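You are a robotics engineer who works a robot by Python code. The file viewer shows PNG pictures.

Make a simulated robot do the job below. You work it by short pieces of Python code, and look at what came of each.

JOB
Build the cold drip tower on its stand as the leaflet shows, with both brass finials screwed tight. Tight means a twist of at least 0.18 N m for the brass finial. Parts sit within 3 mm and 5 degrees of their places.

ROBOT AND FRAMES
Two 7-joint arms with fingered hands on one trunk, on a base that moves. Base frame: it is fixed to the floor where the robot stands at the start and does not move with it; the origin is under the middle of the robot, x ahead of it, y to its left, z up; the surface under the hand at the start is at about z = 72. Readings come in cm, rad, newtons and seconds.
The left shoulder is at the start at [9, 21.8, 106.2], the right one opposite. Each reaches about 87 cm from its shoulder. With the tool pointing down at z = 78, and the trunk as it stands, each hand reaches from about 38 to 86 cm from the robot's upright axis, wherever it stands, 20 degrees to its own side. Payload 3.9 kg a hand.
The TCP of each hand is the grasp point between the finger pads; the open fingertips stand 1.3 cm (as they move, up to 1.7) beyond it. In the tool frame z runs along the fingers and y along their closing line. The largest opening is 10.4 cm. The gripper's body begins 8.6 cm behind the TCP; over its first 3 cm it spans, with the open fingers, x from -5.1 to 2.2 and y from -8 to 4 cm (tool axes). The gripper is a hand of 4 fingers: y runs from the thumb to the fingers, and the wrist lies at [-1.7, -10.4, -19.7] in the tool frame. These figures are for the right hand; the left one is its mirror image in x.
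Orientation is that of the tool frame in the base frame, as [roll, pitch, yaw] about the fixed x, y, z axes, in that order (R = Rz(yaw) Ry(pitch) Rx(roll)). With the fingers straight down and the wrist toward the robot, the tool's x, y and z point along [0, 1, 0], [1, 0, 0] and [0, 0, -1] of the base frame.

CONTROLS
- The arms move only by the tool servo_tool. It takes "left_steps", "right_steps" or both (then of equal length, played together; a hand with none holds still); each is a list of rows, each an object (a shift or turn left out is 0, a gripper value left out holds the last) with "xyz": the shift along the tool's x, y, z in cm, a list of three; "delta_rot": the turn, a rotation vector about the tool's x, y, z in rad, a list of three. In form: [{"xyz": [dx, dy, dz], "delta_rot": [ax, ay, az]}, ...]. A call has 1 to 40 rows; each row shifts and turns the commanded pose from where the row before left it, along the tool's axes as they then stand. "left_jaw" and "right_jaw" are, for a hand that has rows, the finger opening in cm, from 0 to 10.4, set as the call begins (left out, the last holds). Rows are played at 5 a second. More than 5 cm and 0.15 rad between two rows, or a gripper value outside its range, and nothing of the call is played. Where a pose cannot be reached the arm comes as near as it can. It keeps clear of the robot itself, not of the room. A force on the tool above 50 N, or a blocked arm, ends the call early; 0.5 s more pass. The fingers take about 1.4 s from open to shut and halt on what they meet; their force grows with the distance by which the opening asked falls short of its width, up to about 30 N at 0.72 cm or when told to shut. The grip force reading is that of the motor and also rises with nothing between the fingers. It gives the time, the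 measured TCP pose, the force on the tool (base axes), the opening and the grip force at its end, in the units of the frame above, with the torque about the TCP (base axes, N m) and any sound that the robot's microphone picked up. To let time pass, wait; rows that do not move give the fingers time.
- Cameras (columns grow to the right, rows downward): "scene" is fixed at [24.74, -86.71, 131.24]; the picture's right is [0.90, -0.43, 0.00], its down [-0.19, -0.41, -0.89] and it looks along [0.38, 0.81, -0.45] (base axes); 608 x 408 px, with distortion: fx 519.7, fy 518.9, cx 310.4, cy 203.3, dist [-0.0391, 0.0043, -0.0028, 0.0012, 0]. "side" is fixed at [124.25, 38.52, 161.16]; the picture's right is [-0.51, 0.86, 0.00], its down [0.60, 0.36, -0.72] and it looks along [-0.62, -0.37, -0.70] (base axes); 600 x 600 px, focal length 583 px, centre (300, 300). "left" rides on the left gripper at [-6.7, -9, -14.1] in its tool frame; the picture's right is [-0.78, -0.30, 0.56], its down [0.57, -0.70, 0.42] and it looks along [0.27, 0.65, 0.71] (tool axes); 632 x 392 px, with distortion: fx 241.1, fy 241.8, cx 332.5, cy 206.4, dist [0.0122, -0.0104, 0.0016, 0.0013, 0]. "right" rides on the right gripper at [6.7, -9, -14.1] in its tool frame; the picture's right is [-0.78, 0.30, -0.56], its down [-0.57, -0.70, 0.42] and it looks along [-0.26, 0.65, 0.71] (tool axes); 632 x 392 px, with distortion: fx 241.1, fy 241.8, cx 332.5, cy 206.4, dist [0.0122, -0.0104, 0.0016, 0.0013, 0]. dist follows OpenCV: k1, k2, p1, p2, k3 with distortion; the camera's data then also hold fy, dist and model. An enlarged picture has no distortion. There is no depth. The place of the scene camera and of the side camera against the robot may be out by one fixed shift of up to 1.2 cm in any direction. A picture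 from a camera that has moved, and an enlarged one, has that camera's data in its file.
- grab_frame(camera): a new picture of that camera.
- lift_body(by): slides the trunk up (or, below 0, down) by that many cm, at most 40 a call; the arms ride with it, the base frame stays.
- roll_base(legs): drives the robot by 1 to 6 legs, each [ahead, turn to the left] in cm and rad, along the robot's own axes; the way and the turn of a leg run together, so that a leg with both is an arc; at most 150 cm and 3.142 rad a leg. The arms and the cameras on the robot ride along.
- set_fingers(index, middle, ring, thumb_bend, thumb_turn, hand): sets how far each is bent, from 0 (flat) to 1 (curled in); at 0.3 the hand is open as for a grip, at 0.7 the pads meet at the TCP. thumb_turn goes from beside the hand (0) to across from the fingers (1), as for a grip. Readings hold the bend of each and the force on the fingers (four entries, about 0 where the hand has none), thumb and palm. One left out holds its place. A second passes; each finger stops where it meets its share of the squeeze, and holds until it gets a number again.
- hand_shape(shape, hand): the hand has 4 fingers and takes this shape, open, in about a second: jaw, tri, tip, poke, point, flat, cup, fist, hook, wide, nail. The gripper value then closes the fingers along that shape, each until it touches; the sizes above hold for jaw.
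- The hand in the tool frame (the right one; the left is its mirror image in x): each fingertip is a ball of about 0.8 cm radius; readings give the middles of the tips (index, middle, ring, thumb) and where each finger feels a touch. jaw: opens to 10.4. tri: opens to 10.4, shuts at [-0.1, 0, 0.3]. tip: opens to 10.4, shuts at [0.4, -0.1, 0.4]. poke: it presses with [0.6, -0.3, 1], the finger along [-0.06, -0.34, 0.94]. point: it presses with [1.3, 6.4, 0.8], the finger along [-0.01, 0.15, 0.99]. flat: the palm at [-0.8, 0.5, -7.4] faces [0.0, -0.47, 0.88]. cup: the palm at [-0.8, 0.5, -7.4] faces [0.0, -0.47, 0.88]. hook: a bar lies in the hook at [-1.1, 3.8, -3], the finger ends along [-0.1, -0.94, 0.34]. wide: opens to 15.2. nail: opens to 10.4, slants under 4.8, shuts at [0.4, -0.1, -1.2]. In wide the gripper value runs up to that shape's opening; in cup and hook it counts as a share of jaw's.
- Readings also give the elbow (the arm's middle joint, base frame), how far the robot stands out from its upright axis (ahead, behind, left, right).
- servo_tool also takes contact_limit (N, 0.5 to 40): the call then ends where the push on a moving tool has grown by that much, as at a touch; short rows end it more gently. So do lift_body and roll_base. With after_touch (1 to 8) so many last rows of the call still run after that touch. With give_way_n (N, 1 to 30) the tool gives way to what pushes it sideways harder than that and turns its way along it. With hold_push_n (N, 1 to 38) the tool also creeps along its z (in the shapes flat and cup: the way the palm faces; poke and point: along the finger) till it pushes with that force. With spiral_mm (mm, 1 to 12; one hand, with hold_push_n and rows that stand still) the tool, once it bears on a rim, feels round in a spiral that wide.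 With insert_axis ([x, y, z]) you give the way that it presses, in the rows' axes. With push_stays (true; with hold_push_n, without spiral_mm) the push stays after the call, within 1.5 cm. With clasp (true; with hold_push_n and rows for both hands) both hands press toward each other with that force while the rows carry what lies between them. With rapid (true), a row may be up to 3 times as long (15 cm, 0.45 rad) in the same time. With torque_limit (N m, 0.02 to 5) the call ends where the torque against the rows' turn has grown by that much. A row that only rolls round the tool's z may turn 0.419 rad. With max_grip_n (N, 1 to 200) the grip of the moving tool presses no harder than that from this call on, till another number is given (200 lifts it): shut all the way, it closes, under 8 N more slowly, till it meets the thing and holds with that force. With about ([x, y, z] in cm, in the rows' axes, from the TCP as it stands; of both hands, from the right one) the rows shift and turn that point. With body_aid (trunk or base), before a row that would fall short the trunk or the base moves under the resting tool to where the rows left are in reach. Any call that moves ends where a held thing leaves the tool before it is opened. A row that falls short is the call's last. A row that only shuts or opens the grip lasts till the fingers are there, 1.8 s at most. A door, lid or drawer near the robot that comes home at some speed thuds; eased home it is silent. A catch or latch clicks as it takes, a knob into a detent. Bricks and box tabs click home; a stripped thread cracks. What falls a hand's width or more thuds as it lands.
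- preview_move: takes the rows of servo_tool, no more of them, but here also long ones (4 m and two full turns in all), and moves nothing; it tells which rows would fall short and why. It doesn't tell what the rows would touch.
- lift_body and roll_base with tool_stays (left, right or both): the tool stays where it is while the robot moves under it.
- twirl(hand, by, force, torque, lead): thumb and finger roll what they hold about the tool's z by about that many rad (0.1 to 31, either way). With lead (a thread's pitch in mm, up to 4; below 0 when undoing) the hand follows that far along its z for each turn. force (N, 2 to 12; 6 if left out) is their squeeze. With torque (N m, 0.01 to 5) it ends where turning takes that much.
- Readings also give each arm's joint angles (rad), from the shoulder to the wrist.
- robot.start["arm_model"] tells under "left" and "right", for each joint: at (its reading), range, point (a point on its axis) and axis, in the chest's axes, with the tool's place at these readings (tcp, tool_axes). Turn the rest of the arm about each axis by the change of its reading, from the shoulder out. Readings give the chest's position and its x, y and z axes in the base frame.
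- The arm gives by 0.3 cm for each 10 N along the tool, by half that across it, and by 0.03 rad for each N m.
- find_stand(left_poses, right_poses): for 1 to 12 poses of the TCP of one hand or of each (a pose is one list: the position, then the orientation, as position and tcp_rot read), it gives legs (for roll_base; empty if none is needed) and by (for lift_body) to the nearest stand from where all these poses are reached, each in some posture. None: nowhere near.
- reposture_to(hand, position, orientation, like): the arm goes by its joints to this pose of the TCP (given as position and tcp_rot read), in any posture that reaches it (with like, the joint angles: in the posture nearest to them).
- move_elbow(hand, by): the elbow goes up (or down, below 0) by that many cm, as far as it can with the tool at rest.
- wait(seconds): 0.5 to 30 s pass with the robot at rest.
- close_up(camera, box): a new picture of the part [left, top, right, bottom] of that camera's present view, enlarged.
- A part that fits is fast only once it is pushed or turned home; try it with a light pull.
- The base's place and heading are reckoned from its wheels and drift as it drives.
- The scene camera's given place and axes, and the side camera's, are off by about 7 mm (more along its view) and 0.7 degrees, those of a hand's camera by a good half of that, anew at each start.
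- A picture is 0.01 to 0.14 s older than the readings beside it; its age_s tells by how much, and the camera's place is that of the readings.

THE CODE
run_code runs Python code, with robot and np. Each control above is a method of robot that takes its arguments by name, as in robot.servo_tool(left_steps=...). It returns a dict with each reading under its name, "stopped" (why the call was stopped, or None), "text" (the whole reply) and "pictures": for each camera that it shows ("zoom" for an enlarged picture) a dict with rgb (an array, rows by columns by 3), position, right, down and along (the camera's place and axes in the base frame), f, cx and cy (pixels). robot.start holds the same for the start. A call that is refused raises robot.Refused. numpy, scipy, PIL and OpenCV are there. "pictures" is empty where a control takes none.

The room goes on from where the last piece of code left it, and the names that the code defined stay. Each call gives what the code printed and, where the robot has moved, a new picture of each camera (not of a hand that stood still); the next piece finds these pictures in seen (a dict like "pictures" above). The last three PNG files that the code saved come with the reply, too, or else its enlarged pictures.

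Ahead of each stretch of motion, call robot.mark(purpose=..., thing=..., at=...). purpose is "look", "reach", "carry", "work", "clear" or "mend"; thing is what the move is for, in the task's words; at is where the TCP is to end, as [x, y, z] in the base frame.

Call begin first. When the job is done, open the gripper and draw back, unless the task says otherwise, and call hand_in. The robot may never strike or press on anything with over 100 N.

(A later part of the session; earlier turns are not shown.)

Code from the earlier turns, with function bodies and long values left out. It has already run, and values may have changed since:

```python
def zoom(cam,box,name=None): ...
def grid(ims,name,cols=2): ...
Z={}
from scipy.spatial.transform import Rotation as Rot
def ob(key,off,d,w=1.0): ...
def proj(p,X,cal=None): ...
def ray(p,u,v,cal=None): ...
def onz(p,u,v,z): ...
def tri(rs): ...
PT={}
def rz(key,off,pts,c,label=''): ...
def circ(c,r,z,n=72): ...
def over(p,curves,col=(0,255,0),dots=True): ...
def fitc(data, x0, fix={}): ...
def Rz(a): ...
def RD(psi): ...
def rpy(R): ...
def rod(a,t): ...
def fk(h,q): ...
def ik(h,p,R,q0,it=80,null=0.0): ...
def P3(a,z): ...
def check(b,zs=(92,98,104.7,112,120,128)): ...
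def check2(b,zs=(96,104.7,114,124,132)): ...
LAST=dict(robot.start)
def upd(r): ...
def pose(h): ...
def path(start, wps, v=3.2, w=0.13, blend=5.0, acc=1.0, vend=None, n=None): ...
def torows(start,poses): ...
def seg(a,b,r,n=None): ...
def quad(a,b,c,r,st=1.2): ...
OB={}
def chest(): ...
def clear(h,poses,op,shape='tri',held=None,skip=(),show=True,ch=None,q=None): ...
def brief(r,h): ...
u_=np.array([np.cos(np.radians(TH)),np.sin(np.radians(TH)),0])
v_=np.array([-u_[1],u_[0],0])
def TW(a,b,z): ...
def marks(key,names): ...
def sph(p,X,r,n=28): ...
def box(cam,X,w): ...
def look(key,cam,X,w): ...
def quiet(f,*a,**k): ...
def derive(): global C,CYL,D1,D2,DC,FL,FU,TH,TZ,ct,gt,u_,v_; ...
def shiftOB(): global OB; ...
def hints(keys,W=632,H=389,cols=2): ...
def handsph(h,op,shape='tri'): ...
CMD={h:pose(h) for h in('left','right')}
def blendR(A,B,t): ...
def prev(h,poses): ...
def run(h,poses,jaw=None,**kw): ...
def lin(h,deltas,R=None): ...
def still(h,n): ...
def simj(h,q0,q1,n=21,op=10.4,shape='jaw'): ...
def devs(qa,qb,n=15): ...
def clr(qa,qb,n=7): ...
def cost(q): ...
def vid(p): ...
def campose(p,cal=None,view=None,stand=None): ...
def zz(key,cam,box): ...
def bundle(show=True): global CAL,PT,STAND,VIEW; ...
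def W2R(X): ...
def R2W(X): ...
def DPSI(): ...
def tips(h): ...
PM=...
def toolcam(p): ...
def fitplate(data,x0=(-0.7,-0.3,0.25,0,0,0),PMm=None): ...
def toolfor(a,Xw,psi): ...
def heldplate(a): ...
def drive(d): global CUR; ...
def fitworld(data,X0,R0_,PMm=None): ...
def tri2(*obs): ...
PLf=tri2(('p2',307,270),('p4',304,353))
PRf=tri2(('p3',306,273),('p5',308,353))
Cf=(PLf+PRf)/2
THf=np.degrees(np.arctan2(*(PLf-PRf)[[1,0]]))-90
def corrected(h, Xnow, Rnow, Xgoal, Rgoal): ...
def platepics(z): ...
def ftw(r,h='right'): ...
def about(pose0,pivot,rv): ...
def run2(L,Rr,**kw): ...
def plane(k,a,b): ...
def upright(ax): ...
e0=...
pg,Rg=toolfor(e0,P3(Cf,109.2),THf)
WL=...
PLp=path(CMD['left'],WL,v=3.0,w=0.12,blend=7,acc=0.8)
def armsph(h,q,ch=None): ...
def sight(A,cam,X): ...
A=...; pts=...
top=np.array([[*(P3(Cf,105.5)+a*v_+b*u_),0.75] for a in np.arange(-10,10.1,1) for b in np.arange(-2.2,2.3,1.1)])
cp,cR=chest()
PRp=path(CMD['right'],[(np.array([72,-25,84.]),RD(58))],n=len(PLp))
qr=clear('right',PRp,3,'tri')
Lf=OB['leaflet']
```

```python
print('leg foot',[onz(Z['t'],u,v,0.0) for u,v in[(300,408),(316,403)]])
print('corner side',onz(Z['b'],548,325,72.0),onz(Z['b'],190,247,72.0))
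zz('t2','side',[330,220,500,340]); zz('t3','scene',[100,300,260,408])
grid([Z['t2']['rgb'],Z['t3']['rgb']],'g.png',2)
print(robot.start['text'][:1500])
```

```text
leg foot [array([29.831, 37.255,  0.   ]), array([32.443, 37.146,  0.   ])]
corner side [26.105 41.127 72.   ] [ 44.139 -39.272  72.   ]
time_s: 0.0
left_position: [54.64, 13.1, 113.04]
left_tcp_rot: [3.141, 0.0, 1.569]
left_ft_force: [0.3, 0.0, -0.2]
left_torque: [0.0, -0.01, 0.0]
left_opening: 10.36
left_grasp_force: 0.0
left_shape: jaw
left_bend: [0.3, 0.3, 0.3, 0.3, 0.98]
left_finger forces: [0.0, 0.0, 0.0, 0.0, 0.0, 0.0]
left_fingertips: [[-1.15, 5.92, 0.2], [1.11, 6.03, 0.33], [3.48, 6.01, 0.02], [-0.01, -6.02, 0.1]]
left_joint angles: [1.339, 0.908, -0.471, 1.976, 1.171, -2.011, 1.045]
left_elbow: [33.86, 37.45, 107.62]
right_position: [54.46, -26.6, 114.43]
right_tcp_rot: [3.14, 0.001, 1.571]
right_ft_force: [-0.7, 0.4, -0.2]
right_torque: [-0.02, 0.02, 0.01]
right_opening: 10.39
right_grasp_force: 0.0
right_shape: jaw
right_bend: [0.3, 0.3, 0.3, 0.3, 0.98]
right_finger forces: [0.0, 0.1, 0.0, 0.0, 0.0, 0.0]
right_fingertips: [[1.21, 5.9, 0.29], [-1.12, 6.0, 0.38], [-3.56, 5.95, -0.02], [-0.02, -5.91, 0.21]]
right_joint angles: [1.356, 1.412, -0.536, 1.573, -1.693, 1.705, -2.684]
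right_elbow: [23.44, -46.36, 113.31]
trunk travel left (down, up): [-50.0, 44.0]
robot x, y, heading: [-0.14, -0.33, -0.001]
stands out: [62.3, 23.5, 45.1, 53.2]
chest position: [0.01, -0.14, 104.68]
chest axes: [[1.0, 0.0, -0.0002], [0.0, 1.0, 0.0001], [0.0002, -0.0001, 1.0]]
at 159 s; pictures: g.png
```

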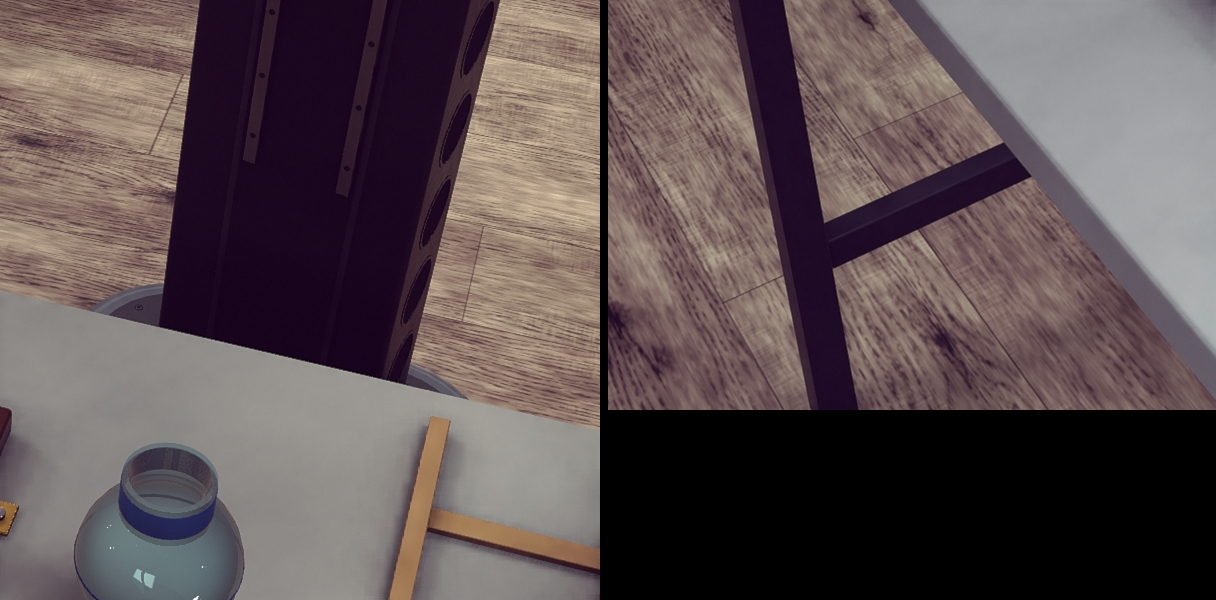

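```python
del OB['top']
PRp=path(CMD['right'],[(np.array([71,-25,84.]),RD(50))],n=len(PLp))
qr=clear('right',PRp,3,'tri'); prev('right',PRp)
robot.mark(purpose='carry',thing='dark top plate',at=list(pg))
r=run2(PLp,PRp)
platepics(108)
zz('h1','left',[400,135,520,235]); zz('h2','left',[215,295,305,375])
grid([Z[k]['rgb'] for k in('p2','p3','p4','p5')],'g.png',2); grid([Z['h1']['rgb'],Z['h2']['rgb']],'g2.png',2)
```

```text
29 rows; near: {} | joint margin 0.60 err 0.00 arm low 94 q [ 1.068  0.962 -0.815  1.27   1.621 -1.125 -0.485]
preview: every row is in reach
t 165.3 stop: None | p [ 56.49  -7.85 109.43] psi 11.18 z-axis [-0.009 -0.008 -1.   ] F [1.0, -0.2, -0.9] T [-0.03, -0.01, -0.01] open 4.72 grip 16.9 [8.9, 8.0, 0.0, 0.0, 16.9, 0.0]
   tips [[-1.02, 3.0, 0.4], [1.13, 2.96, 0.4], [3.03, -0.53, -6.41], [0.02, -3.65, 0.3]] q [1.897, 0.611, -1.182, 1.641, 1.337, -1.752, 1.587] chest [0.27, 0.13, 105.38]
    {'left_touch': [[-0.95, 2.51, 0.44], [1.07, 2.56, 0.4], None, [-0.02, -3.11, 0.25]], "left joints allow a turn about the tool's z of": [2.443, -1.047], "right joints allow a turn about the tool's z of": [2.793, -0.524]}
F(u,v,z) [ 0.94 -0.39 -0.9 ] T(u,v,z) [-0.031 -0.004 -0.01 ]
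t 165.3 stop: None | p [ 71.05 -24.88  83.94] psi 50.09 z-axis [-0.001  0.005 -1.   ] F [0.6, -1.0, 0.3] T [0.02, 0.03, -0.01] open 2.96 grip 0.0 [0.0, 0.0, 0.0, 0.1, 0.0, 0.0]
   tips [[0.81, 2.29, 0.37], [-1.04, 2.34, 0.37], [-2.96, -0.67, -5.4], [0.04, -2.37, 0.27]] q [1.253, 1.054, -1.155, 1.262, 1.874, -0.97, -0.527] chest [0.27, 0.13, 105.38]
    {'left_touch': [[-0.95, 2.51, 0.44], [1.07, 2.56, 0.4], None, [-0.02, -3.11, 0.25]], "left joints allow a turn about the tool's z of": [2.443, -1.047], "right joints allow a turn about the tool's z of": [2.793, -0.524]}
F(u,v,z) [ 0.39 -1.1   0.3 ] T(u,v,z) [ 0.025  0.026 -0.01 ]
at 165 s; pictures: scene, right, left, side, g.png, g2.png
```

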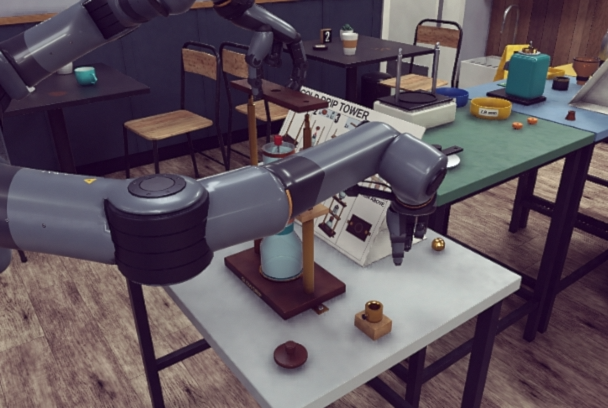

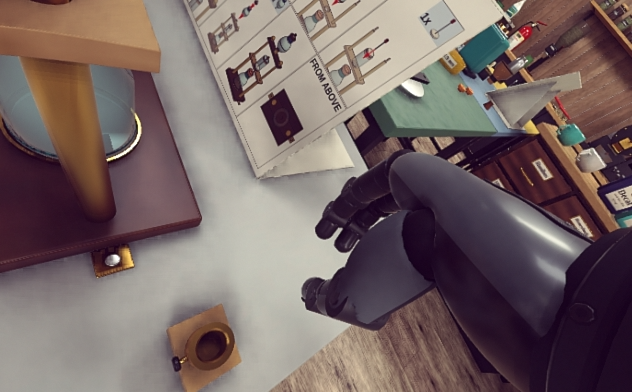

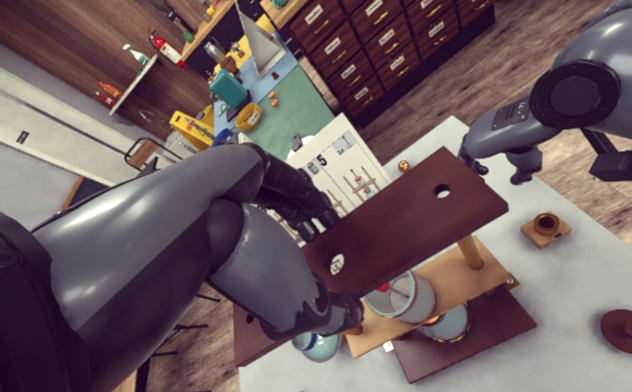

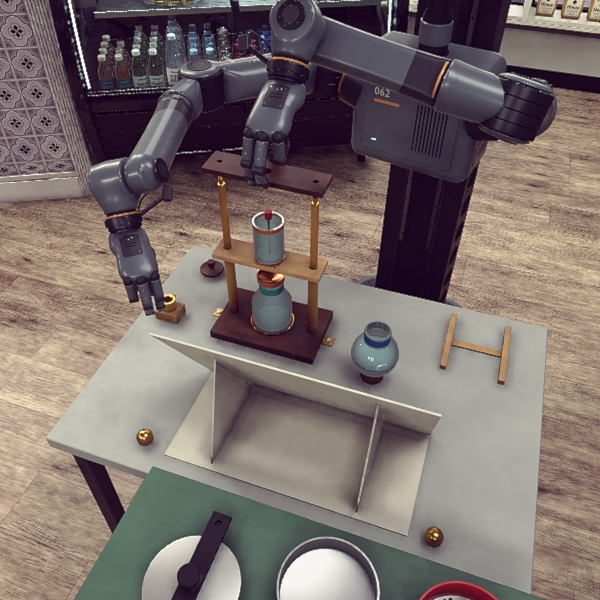

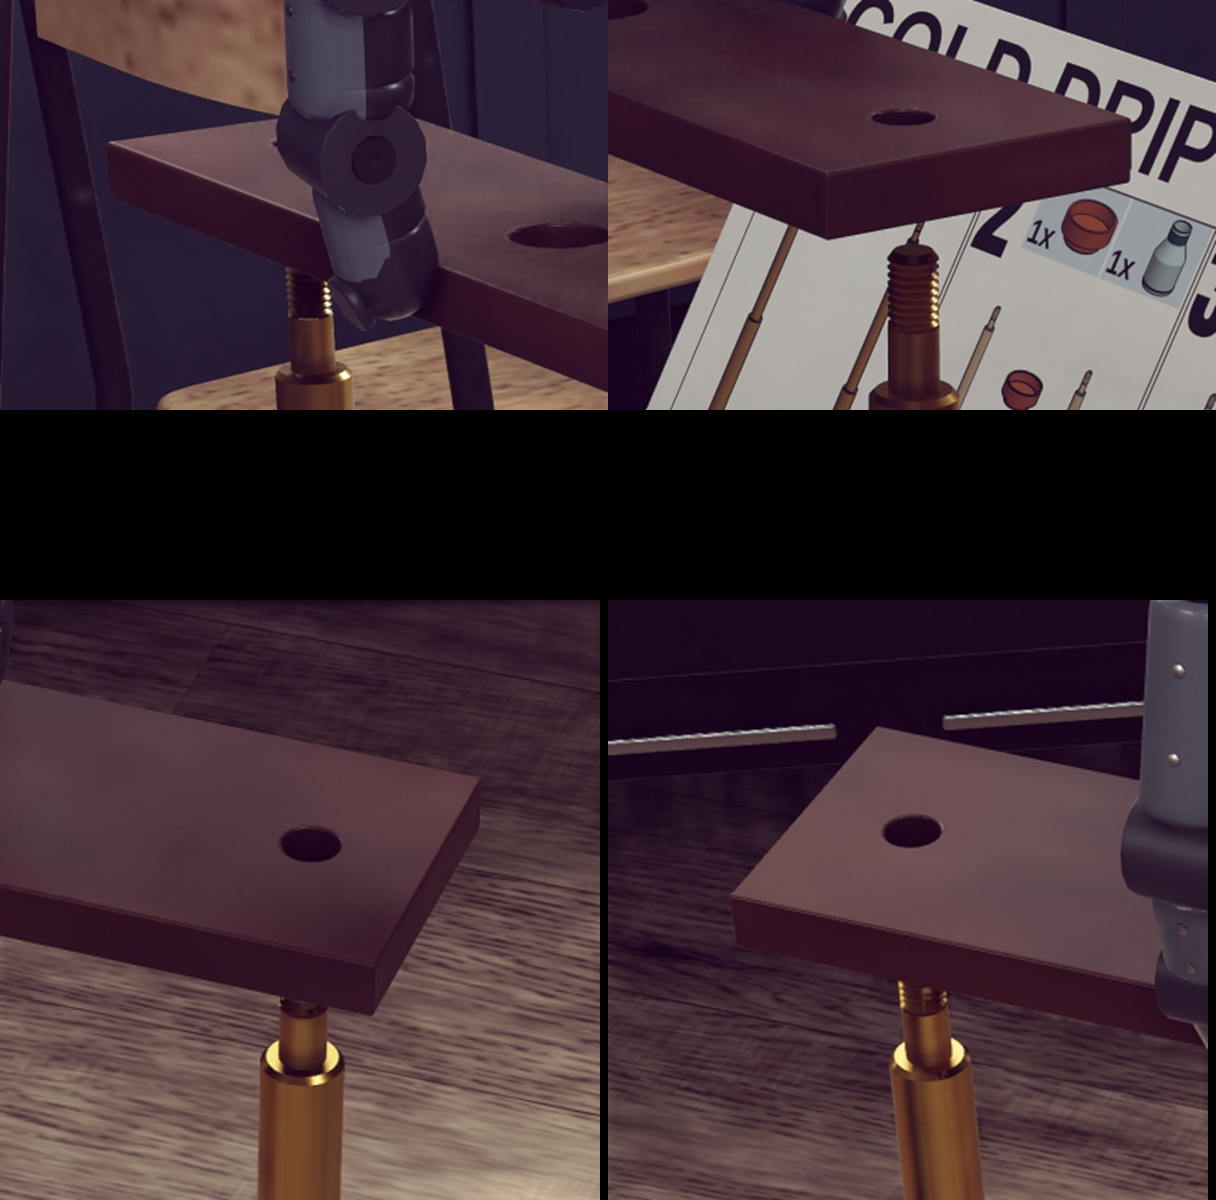

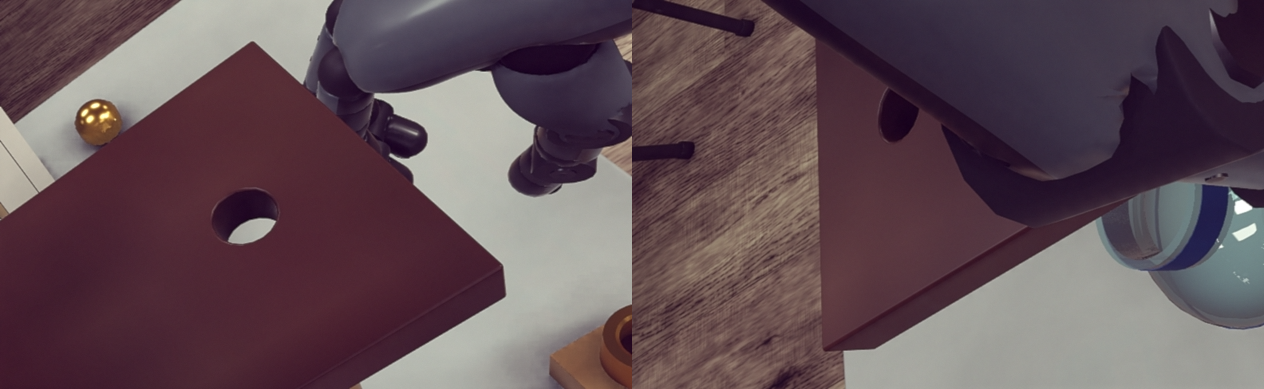

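```python
data=[('p2',(0,0),{'nr':(108,144),'nrb':(110,194),'HC':(557,236)}),
('p3',(608,0),{'H2':(903,117),'fr':(827,174),'frb':(828,239),'fl':(1130,121),'flb':(1130,180)}),
('p4',(0,600),{'H1':(310,843),'nr':(480,778),'nl':(375,967),'nlb':(373,1015)}),
('p5',(608,600),{'H2':(912,830),'fr':(878,727),'fl':(731,896),'flb':(735,946)})]
Xn,Rn=fitworld(data,P3(Cf,109.2),RD(THf))
print('H1',Xn+Rn@PM['H1'],PLf,'H2',Xn+Rn@PM['H2'],PRf)
print(tri2(('p3',903-608,117),('p5',912-608,230)))
# post shoulders in the same pictures
print('PL sh',tri2(('p2',313,372),('p4',302,1057-600)),'PR sh',tri2(('p3',913-608,394),('p5',930-608,1054-600)))
ims=[over(k,[circ(P[:2],0.4,106.0,24),circ(P[:2],0.7,105.0,24),circ((Xn+Rn@PM[H])[:2],0.52,(Xn+Rn@PM[H])[2],24)]) for k,P,H in(('p2',PLf,'H1'),('p3',PRf,'H2'),('p4',PLf,'H1'),('p5',PRf,'H2'))]
grid(ims,'g.png',2)
```

```text
centre [ 56.165  -7.821 109.293] rot from goal deg [-0.908  1.144 -0.617] rms 1.82
H1 [ 54.565   0.527 109.194] [ 54.547   0.451 107.3  ] H2 [ 57.765 -16.168 109.393] [ 57.923 -16.202 107.338]
[ 57.757 -16.2   109.396]
PL sh [ 54.537   0.456 105.063] PR sh [ 57.863 -16.244 105.072]
at 165 s; pictures: g.png
```

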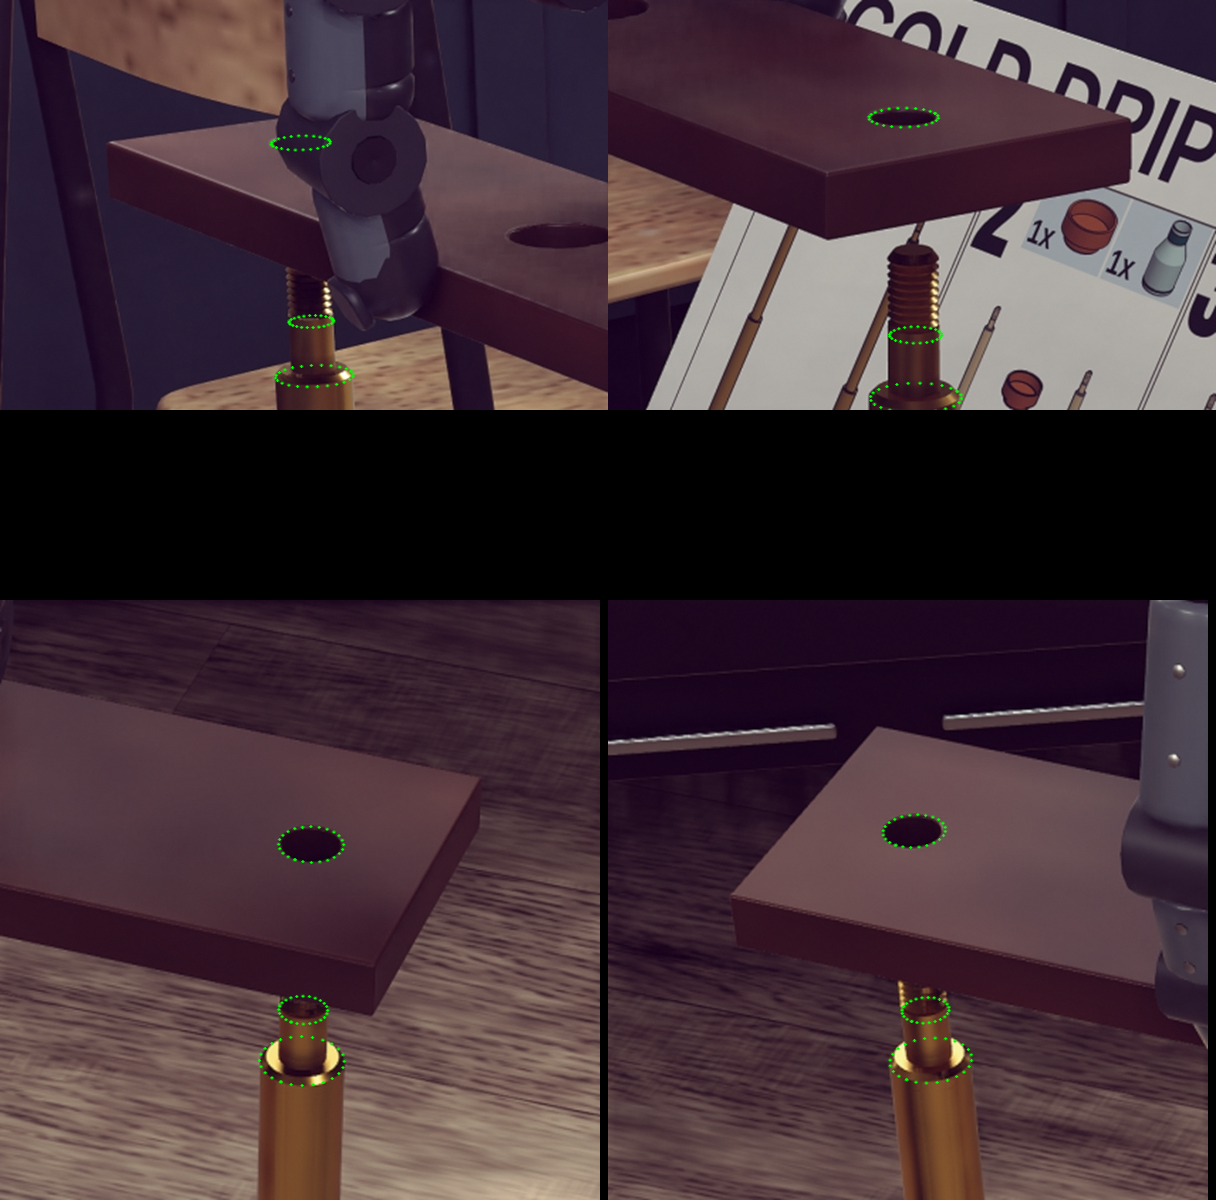

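```python
PLf[:2]=[54.542,0.453]; PRf[:2]=[57.89,-16.22]; Cf=(PLf[:2]+PRf[:2])/2; THf=np.degrees(np.arctan2(PRf[0]-PLf[0],PLf[1]-PRf[1])); print(Cf,THf)
rv=Rot.from_matrix(Rn@RD(THf).T).as_rotvec(); rvv=rv@v_; Rn2=Rot.from_rotvec(rv-0.6*rvv*v_).as_matrix()@RD(THf)
p1,R1=corrected('left',Xn,Rn2,P3(Cf,108.55),RD(THf)); print(p1-CMD['left'][0],np.degrees(Rot.from_matrix(R1@CMD['left'][1].T).as_rotvec()))
robot.mark(purpose='carry',thing='dark top plate',at=list(p1-[0,0,2.5]))
r=run('left',path(CMD['left'],[(p1,R1)],n=2)); ftw(r,'left')
platepics(107.5)
ims=[over(k,[circ(P[:2],0.48,108.55,16)]) for k,P,H in(('p2',PLf,'H1'),('p3',PRf,'H2'),('p4',PLf,'H1'),('p5',PRf,'H2'))]
grid(ims,'g.png',2)
```

```text
[56.216 -7.883] 11.354202842516747
[ 0.049 -0.062 -0.74 ] [ 0.755 -0.38   0.511]
t 166.1 stop: None | p [ 56.58  -8.   108.69] psi 12.10 z-axis [-0.004 -0.002 -1.   ] F [0.1, 0.1, -0.9] T [-0.01, 0.01, -0.03] open 4.72 grip 17.2 [8.9, 8.0, 0.1, 0.0, 16.8, 0.0]
   tips [[-1.02, 3.0, 0.4], [1.13, 2.96, 0.4], [3.03, -0.53, -6.41], [0.02, -3.65, 0.3]] q [1.89, 0.604, -1.194, 1.648, 1.325, -1.756, 1.607] chest [0.28, 0.11, 105.38]
    {'left_touch': [[-0.89, 2.51, 0.38], [1.17, 2.46, 0.35], None, [-0.04, -3.06, 0.29]], "left joints allow a turn about the tool's z of": [2.618, -1.047]}
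F(u,v,z) [ 0.12  0.08 -0.9 ] T(u,v,z) [-0.008  0.012 -0.03 ]
at 166 s; pictures: scene, left, side, g.png
```

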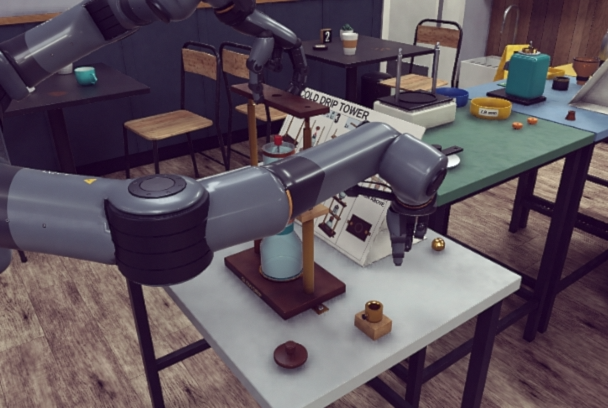

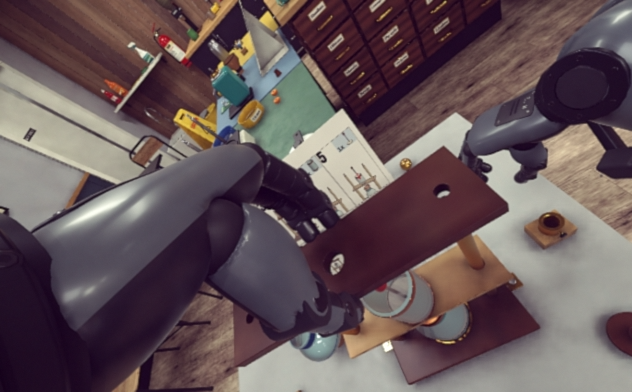

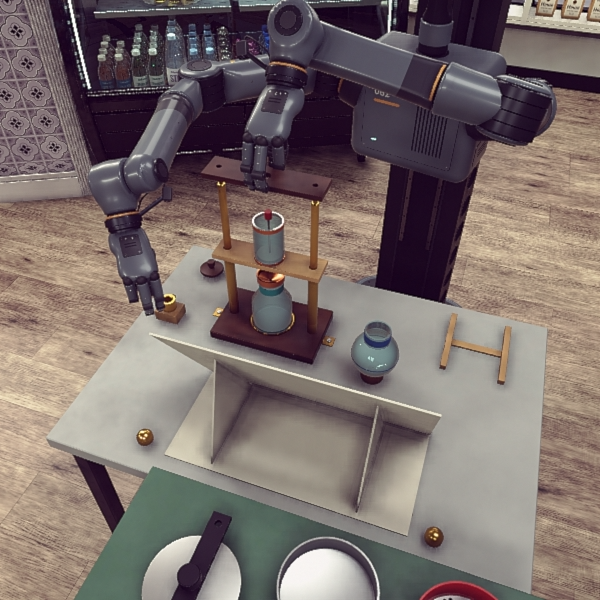

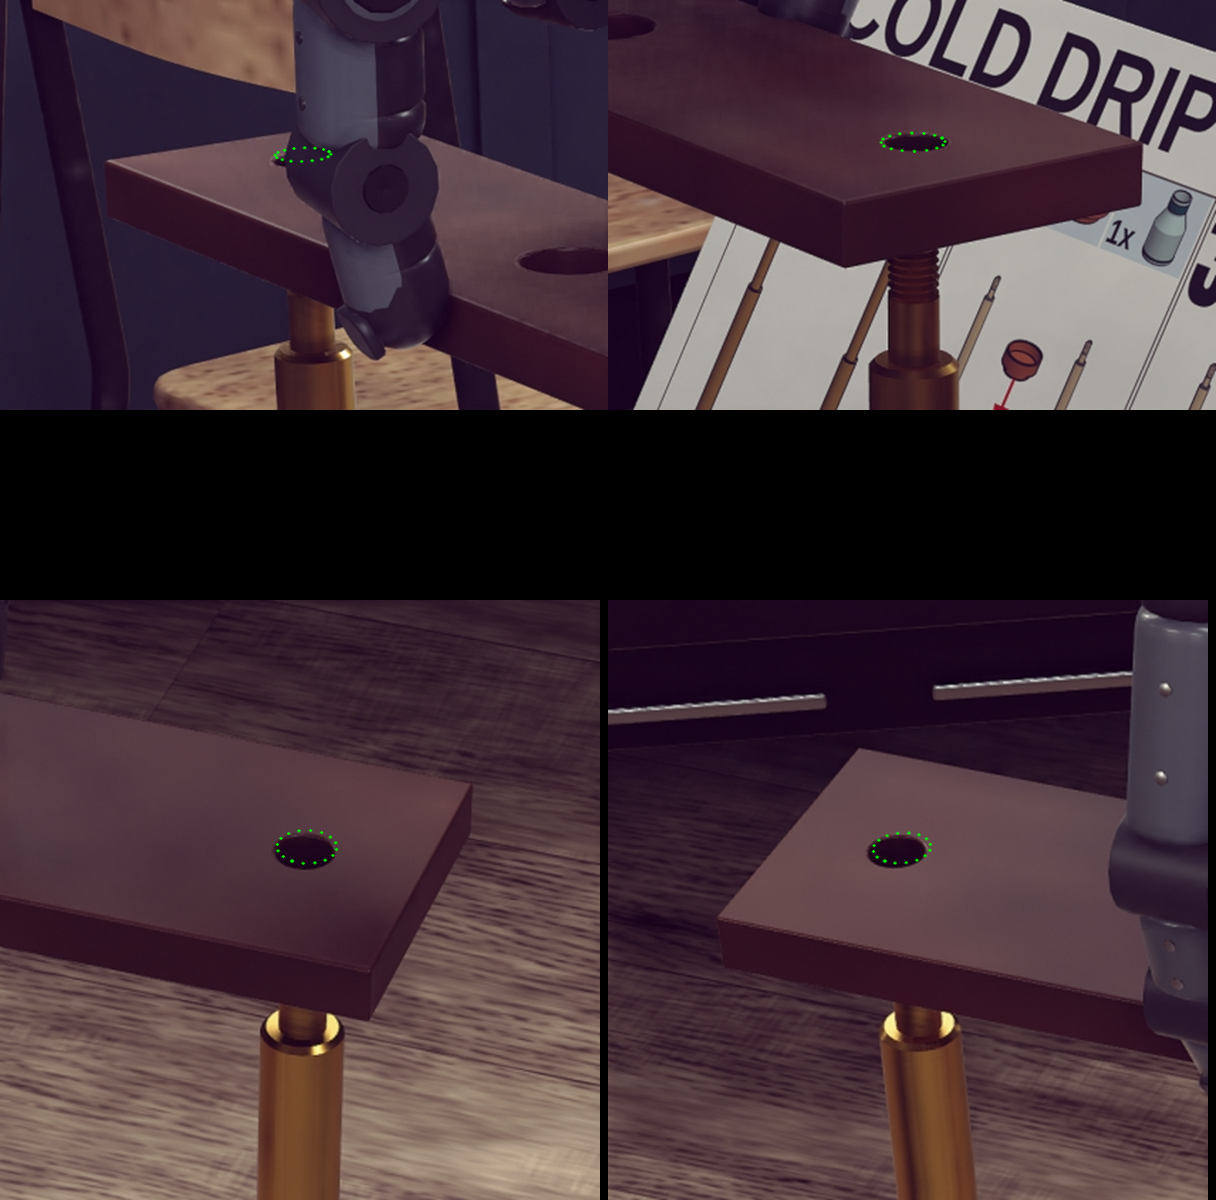

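```python
data=[('p2',(0,0),{'nr':(106,163),'nrb':(108,214),'HC':(566,261)}),
('p3',(608,0),{'H2':(916,142),'fr':(845,203),'frb':(846,267),'fl':(1141,143),'flb':(1141,204)}),
('p4',(0,600),{'H1':(304,851),'nr':(471,785),'nl':(371,971),'nlb':(370,1020)}),
('p5',(608,600),{'H2':(897,850),'fr':(858,749),'fl':(718,917),'flb':(722,967)})]
Xn,Rn=fitworld(data,P3(Cf,108.5),RD(THf))
print('H1',Xn+Rn@PM['H1'],PLf,'H2',Xn+Rn@PM['H2'],PRf)
d=np.r_[(Cf-Xn[:2])*0.8,0]
if np.linalg.norm(d)<0.12:
    r=run('left',lin('left',[d+[0,0,-0.15]]+[[0,0,-0.2]]*3+[[0,0,-0.3]]*5+[[0,0,-0.15]]*4),contact_limit=3); ftw(r,'left')
    platepics(106.5)
    grid([Z[k]['rgb'] for k in('p2','p3','p4','p5')],'g.png',2)
```

```text
centre [ 56.232  -7.908 108.485] rot from goal deg [-0.508  0.842  0.332] rms 2.18
H1 [ 54.51    0.416 108.436] [ 54.542   0.453 107.3  ] H2 [ 57.954 -16.232 108.534] [ 57.89  -16.22  107.338]
t 168.3 stop: stopped in row 8 (left hand): the force on the tool changed by as much as was asked; the commanded pose now lies on the row's line, as far along as the tool got | p [ 56.75  -7.99 107.39] psi 11.99 z-axis [-0.004 -0.002 -1.   ] F [-0.5, 0.4, 1.1] T [-0.02, -0.04, 0.02] open 4.72 grip 16.8 [8.9, 8.0, 0.0, 0.0, 17.2, 0.0]
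   tips [[-1.02, 3.0, 0.4], [1.13, 2.96, 0.4], [3.03, -0.53, -6.41], [0.17, -3.69, 0.35]] q [1.868, 0.602, -1.204, 1.667, 1.306, -1.744, 1.623] chest [0.26, 0.13, 105.38]
    {'left_touch': [[-0.86, 2.5, 0.43], [1.06, 2.5, 0.37], None, [0.11, -3.08, 0.22]], "left joints allow a turn about the tool's z of": [2.618, -1.047], 'stopped in row 8 (left hand)': "the force on the tool changed by as much as was asked; the commanded pose now lies on the row's line, as far along as the tool got"}
F(u,v,z) [-0.41  0.49  1.1 ] T(u,v,z) [-0.027 -0.035  0.02 ]
at 168 s; pictures: scene, left, side, g.png
```

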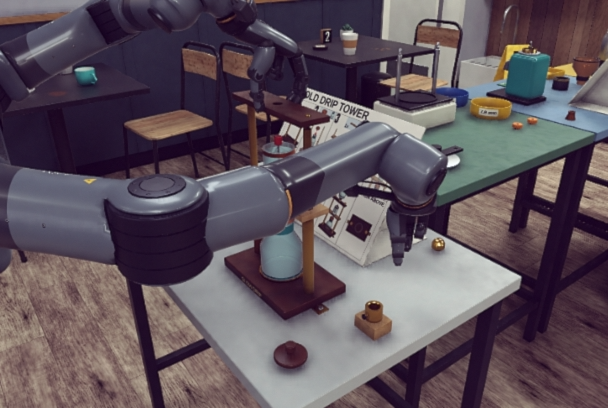

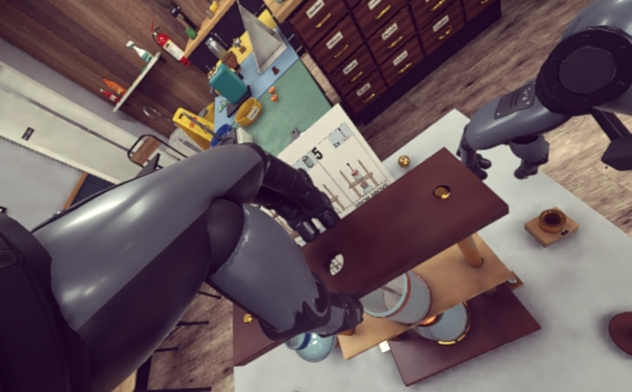

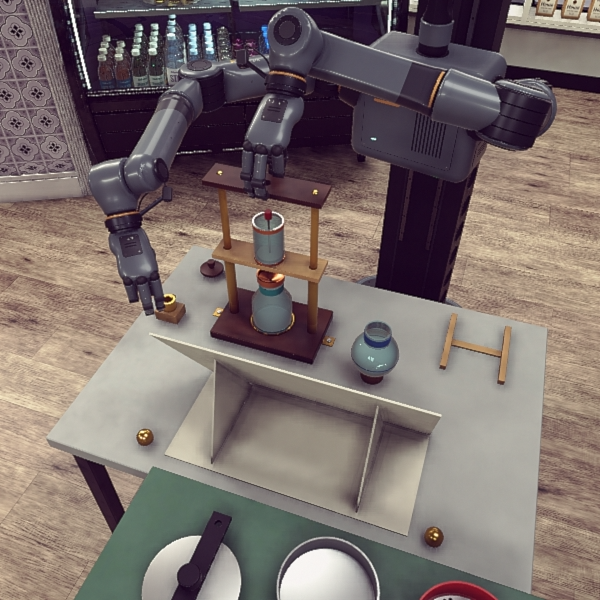

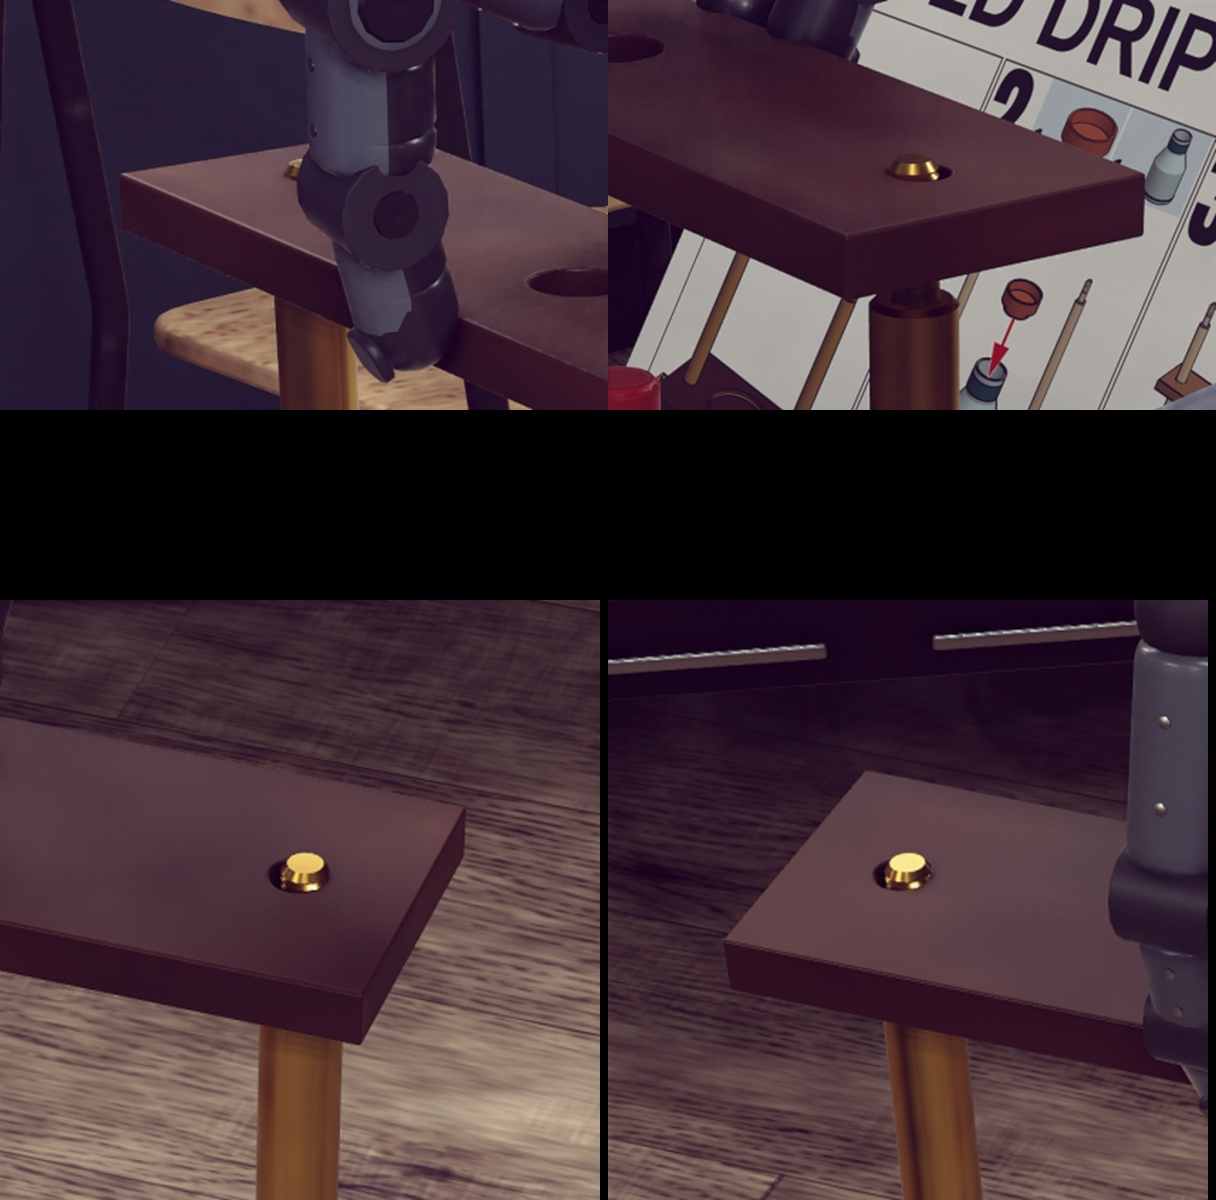

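```python
r=run('left',lin('left',[[-0.15,0.05,-0.03],[0,0,-0.15],[0,0,-0.2],[0,0,-0.2],[0,0,-0.2],[0,0,-0.15],[0,0,-0.12],[0,0,-0.12],[0,0,-0.1],[0,0,-0.1]]),contact_limit=4); ftw(r,'left')
platepics(106)
grid([Z[k]['rgb'] for k in('p2','p3','p4','p5')],'g.png',2)
```

```text
t 171.0 stop: stopped in row 10 (left hand): the force on the tool changed by as much as was asked; the commanded pose now lies on the row's line, as far along as the tool got | p [ 56.52  -7.89 106.22] psi 11.99 z-axis [-0.004 -0.001 -1.   ] F [1.2, 1.1, 0.6] T [0.03, -0.01, -0.04] open 4.74 grip 17.2 [9.2, 8.5, 0.0, 0.0, 17.5, 0.0]
   tips [[-1.02, 3.0, 0.4], [1.06, 3.11, 0.34], [3.03, -0.53, -6.41], [0.04, -3.63, 0.28]] q [1.85, 0.609, -1.21, 1.695, 1.292, -1.738, 1.637] chest [0.26, 0.13, 105.38]
    {'left_touch': [[-1.06, 2.52, 0.39], [1.1, 2.53, 0.35], None, [0.04, -3.11, 0.27]], "left joints allow a turn about the tool's z of": [2.618, -1.047], 'stopped in row 10 (left hand)': "the force on the tool changed by as much as was asked; the commanded pose now lies on the row's line, as far along as the tool got"}
F(u,v,z) [1.39 0.84 0.6 ] T(u,v,z) [ 0.027 -0.016 -0.04 ]
at 171 s; pictures: scene, left, side, g.png
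```

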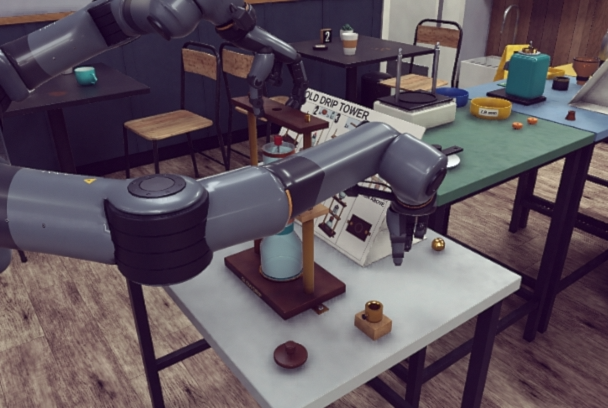

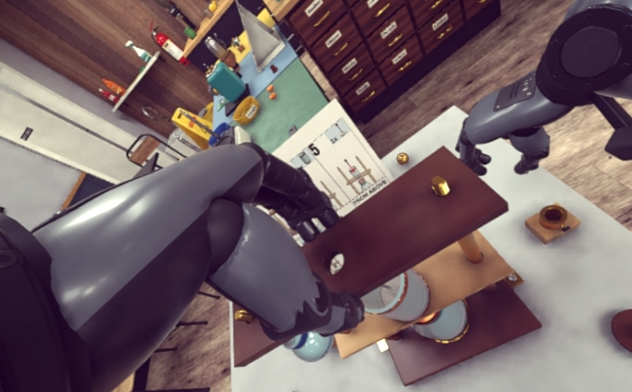

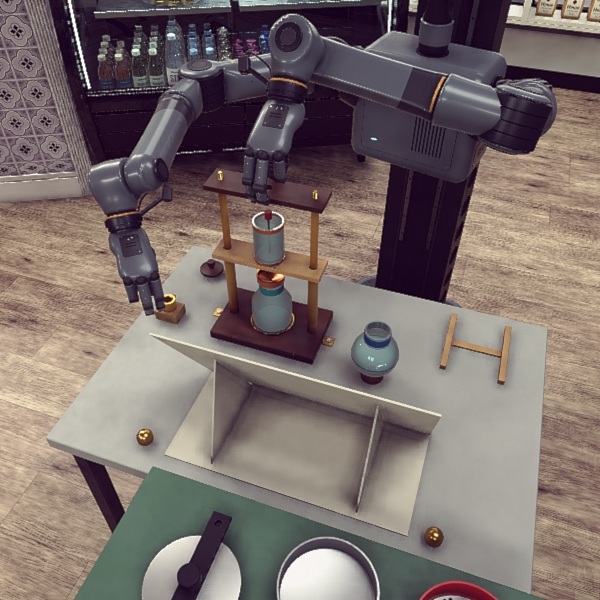

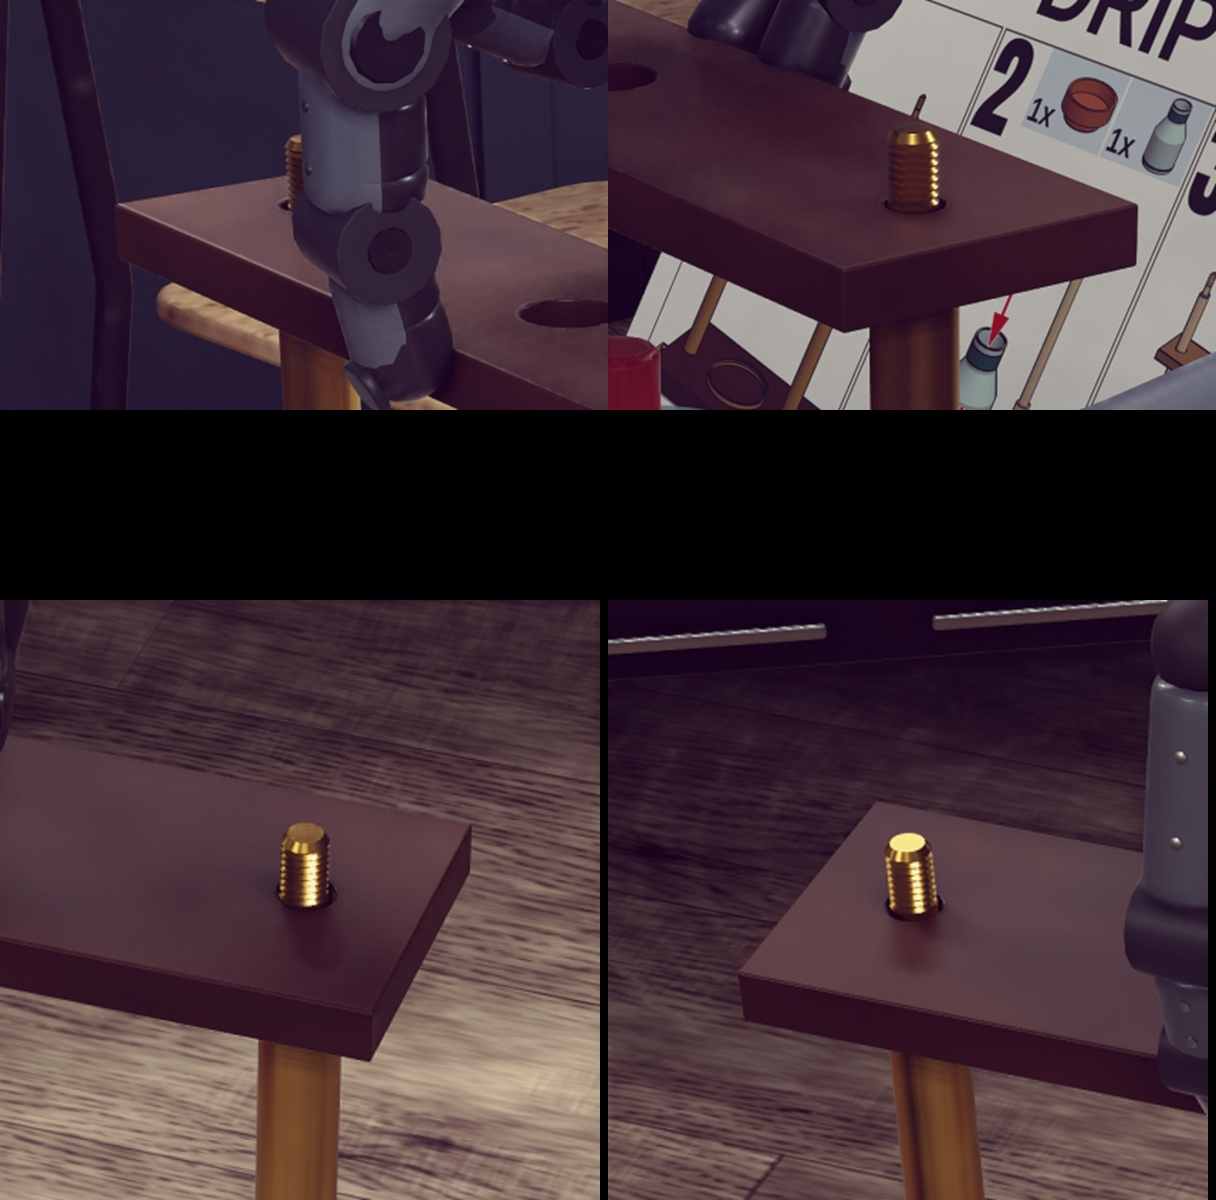

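```python
data=[('p2',(0,0),{'nr':(116,206),'nrb':(118,256),'HC':(565,313)}),
('p3',(608,0),{'fr':(843,269),'frb':(844,332),'fl':(1137,205),'flb':(1137,264)}),
('p4',(0,600),{'nr':(471,826),'nl':(372,1015),'nlb':(370,1061)}),
('p5',(608,600),{'fr':(876,802),'fl':(739,973),'flb':(743,1019)})]
Xn,Rn=fitworld(data,P3(Cf,106),RD(THf))
p0,R0c=CMD['left']
pre=np.array([64.3,37.8,81.5])
pp=path(CMD['left'],[(p0+[0,0,6.5],None),(np.array([55.5,14,111.]),RD(-5)),(np.array([58,36,96.]),RD(-28)),(pre,RD(-32))],v=3.4,blend=8,acc=0.9)
OB['top']=np.array([[*(P3(Cf,105.5)+a*v_+b*u_),0.6] for a in np.arange(-10,10.1,1) for b in np.arange(-2.2,2.3,1.1)])
clear('left',pp,7.2,'tri'); prev('left',pp)
```

```text
centre [ 56.218  -7.823 106.122] rot from goal deg [-0.291  0.925  0.329] rms 2.07
25 rows; near: {('hand', 'top'): (0.5, 0), ('hand', 'leaflet'): (1.8, 24)} | joint margin 0.32 err 0.00 arm low 95 q [ 1.108  1.479 -1.245  1.594  1.858 -0.732 -0.294]
preview: every row is in reach
at 171 s; pictures: scene, side
```

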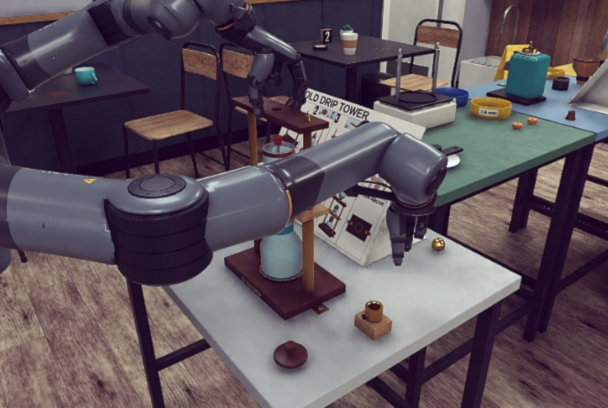

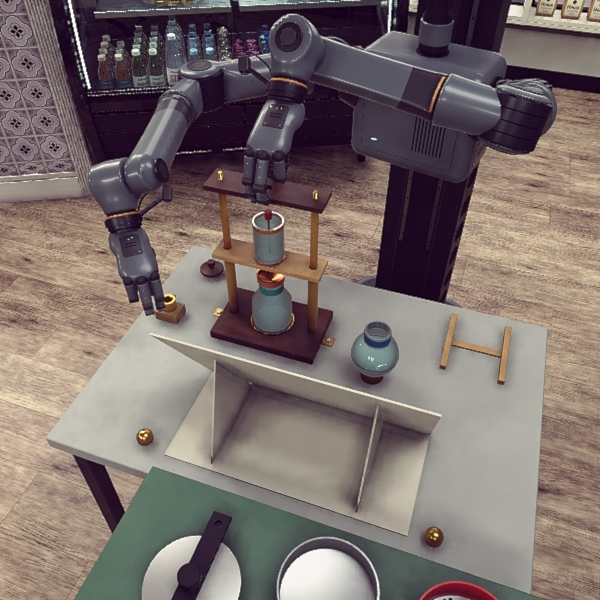

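```python
pre=np.array([63.3,41.5,81.0])
pp=path(CMD['left'],[(p0+[0,0,6.5],None),(np.array([55.5,14,111.]),RD(-5)),(np.array([58,37,96.]),RD(-26)),(pre,RD(-30))],v=3.4,blend=8,acc=0.9)
q=clear('left',pp,7.2,'tri'); prev('left',pp)
for D in (0,4,8,12,17): clear('left',[(pre+[D,0,0],RD(-30))],10.4,'tip',ch=(cp+[D,0,0],cR),q=q)
for D in (0,4,8,12,17): clear('right',[(CMD['right'][0]+[D,0,0],RD(50))],10.4,'tip',ch=(cp+[D,0,0],cR))
robot.mark(purpose='clear',thing='dark top plate',at=list(p0+[0,0,6]))
r=run('left',still('left',3),jaw=7.4)
robot.mark(purpose='reach',thing='left brass finial',at=list(pre))
pp=path(CMD['left'],[(p0+[0,0,6.5],None),(np.array([55.5,14,111.]),RD(-5)),(np.array([58,37,96.]),RD(-26)),(pre,RD(-30))],v=3.4,blend=8,acc=0.9)
r=run('left',pp)
platepics(106)
grid([Z[k]['rgb'] for k in('p2','p3','p4','p5')],'g.png',2)
```

```text
25 rows; near: {('hand', 'top'): (0.5, 0)} | joint margin 0.32 err 0.00 arm low 95 q [ 1.073  1.523 -1.238  1.559  1.925 -0.726 -0.37 ]
preview: every row is in reach
1 rows; near: {} | joint margin 0.95 err 0.00 arm low 95 q [ 1.051  1.528 -1.205  1.565  1.915 -0.738 -0.365]
1 rows; near: {} | joint margin 0.95 err 0.00 arm low 95 q [ 1.051  1.528 -1.205  1.565  1.915 -0.738 -0.365]
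1 rows; near: {} | joint margin 0.95 err 0.00 arm low 95 q [ 1.051  1.528 -1.205  1.565  1.915 -0.738 -0.365]
1 rows; near: {} | joint margin 0.95 err 0.00 arm low 95 q [ 1.051  1.528 -1.205  1.565  1.915 -0.738 -0.365]
1 rows; near: {} | joint margin 0.95 err 0.00 arm low 95 q [ 1.051  1.528 -1.205  1.565  1.915 -0.738 -0.365]
1 rows; near: {} | joint margin 1.02 err 0.00 arm low 98 q [ 1.24   1.052 -1.125  1.268  1.846 -0.985 -0.513]
1 rows; near: {} | joint margin 1.02 err 0.00 arm low 98 q [ 1.24   1.052 -1.125  1.268  1.846 -0.985 -0.513]
1 rows; near: {} | joint margin 1.02 err 0.00 arm low 98 q [ 1.24   1.052 -1.125  1.268  1.846 -0.985 -0.513]
1 rows; near: {} | joint margin 1.02 err 0.00 arm low 98 q [ 1.24   1.052 -1.125  1.268  1.846 -0.985 -0.513]
1 rows; near: {} | joint margin 1.02 err 0.00 arm low 98 q [ 1.24   1.052 -1.125  1.268  1.846 -0.985 -0.513]
t 172.7 stop: None | p [ 56.52  -7.91 106.17] psi 12.04 z-axis [-0.004 -0.001 -1.   ] F [0.7, 0.9, -0.1] T [0.0, 0.0, -0.01] open 7.43 grip 0.1 [0.1, 0.0, 0.1, 0.1, 0.0, 0.0]
   tips [[-1.12, 4.54, 0.41], [1.12, 4.58, 0.41], [2.94, -0.69, -5.34], [-0.05, -4.58, 0.35]] q [1.848, 0.609, -1.21, 1.695, 1.292, -1.738, 1.639] chest [0.27, 0.12, 105.38]
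    {'left_mean force': [0.08, 0.13, 0.31], 'right_mean force': [-0.06, -0.02, 0.1], "left joints allow a turn about the tool's z of": [2.618, -1.047]}
t 178.0 stop: None | p [63.31 41.76 81.02] psi -29.72 z-axis [ 0.001 -0.    -1.   ] F [0.2, 0.1, 0.3] T [0.0, -0.01, 0.0] open 7.37 grip 0.1 [0.0, 0.0, 0.1, 0.0, 0.1, 0.0]
   tips [[-1.12, 4.54, 0.41], [1.12, 4.58, 0.41], [2.94, -0.69, -5.34], [-0.05, -4.58, 0.35]] q [0.918, 1.51, -1.028, 1.567, 1.848, -0.785, -0.34] chest [0.3, 0.07, 104.97]
    {"left joints allow a turn about the tool's z of": [1.047, -3.142]}
at 178 s; pictures: scene, left, side, g.png
```

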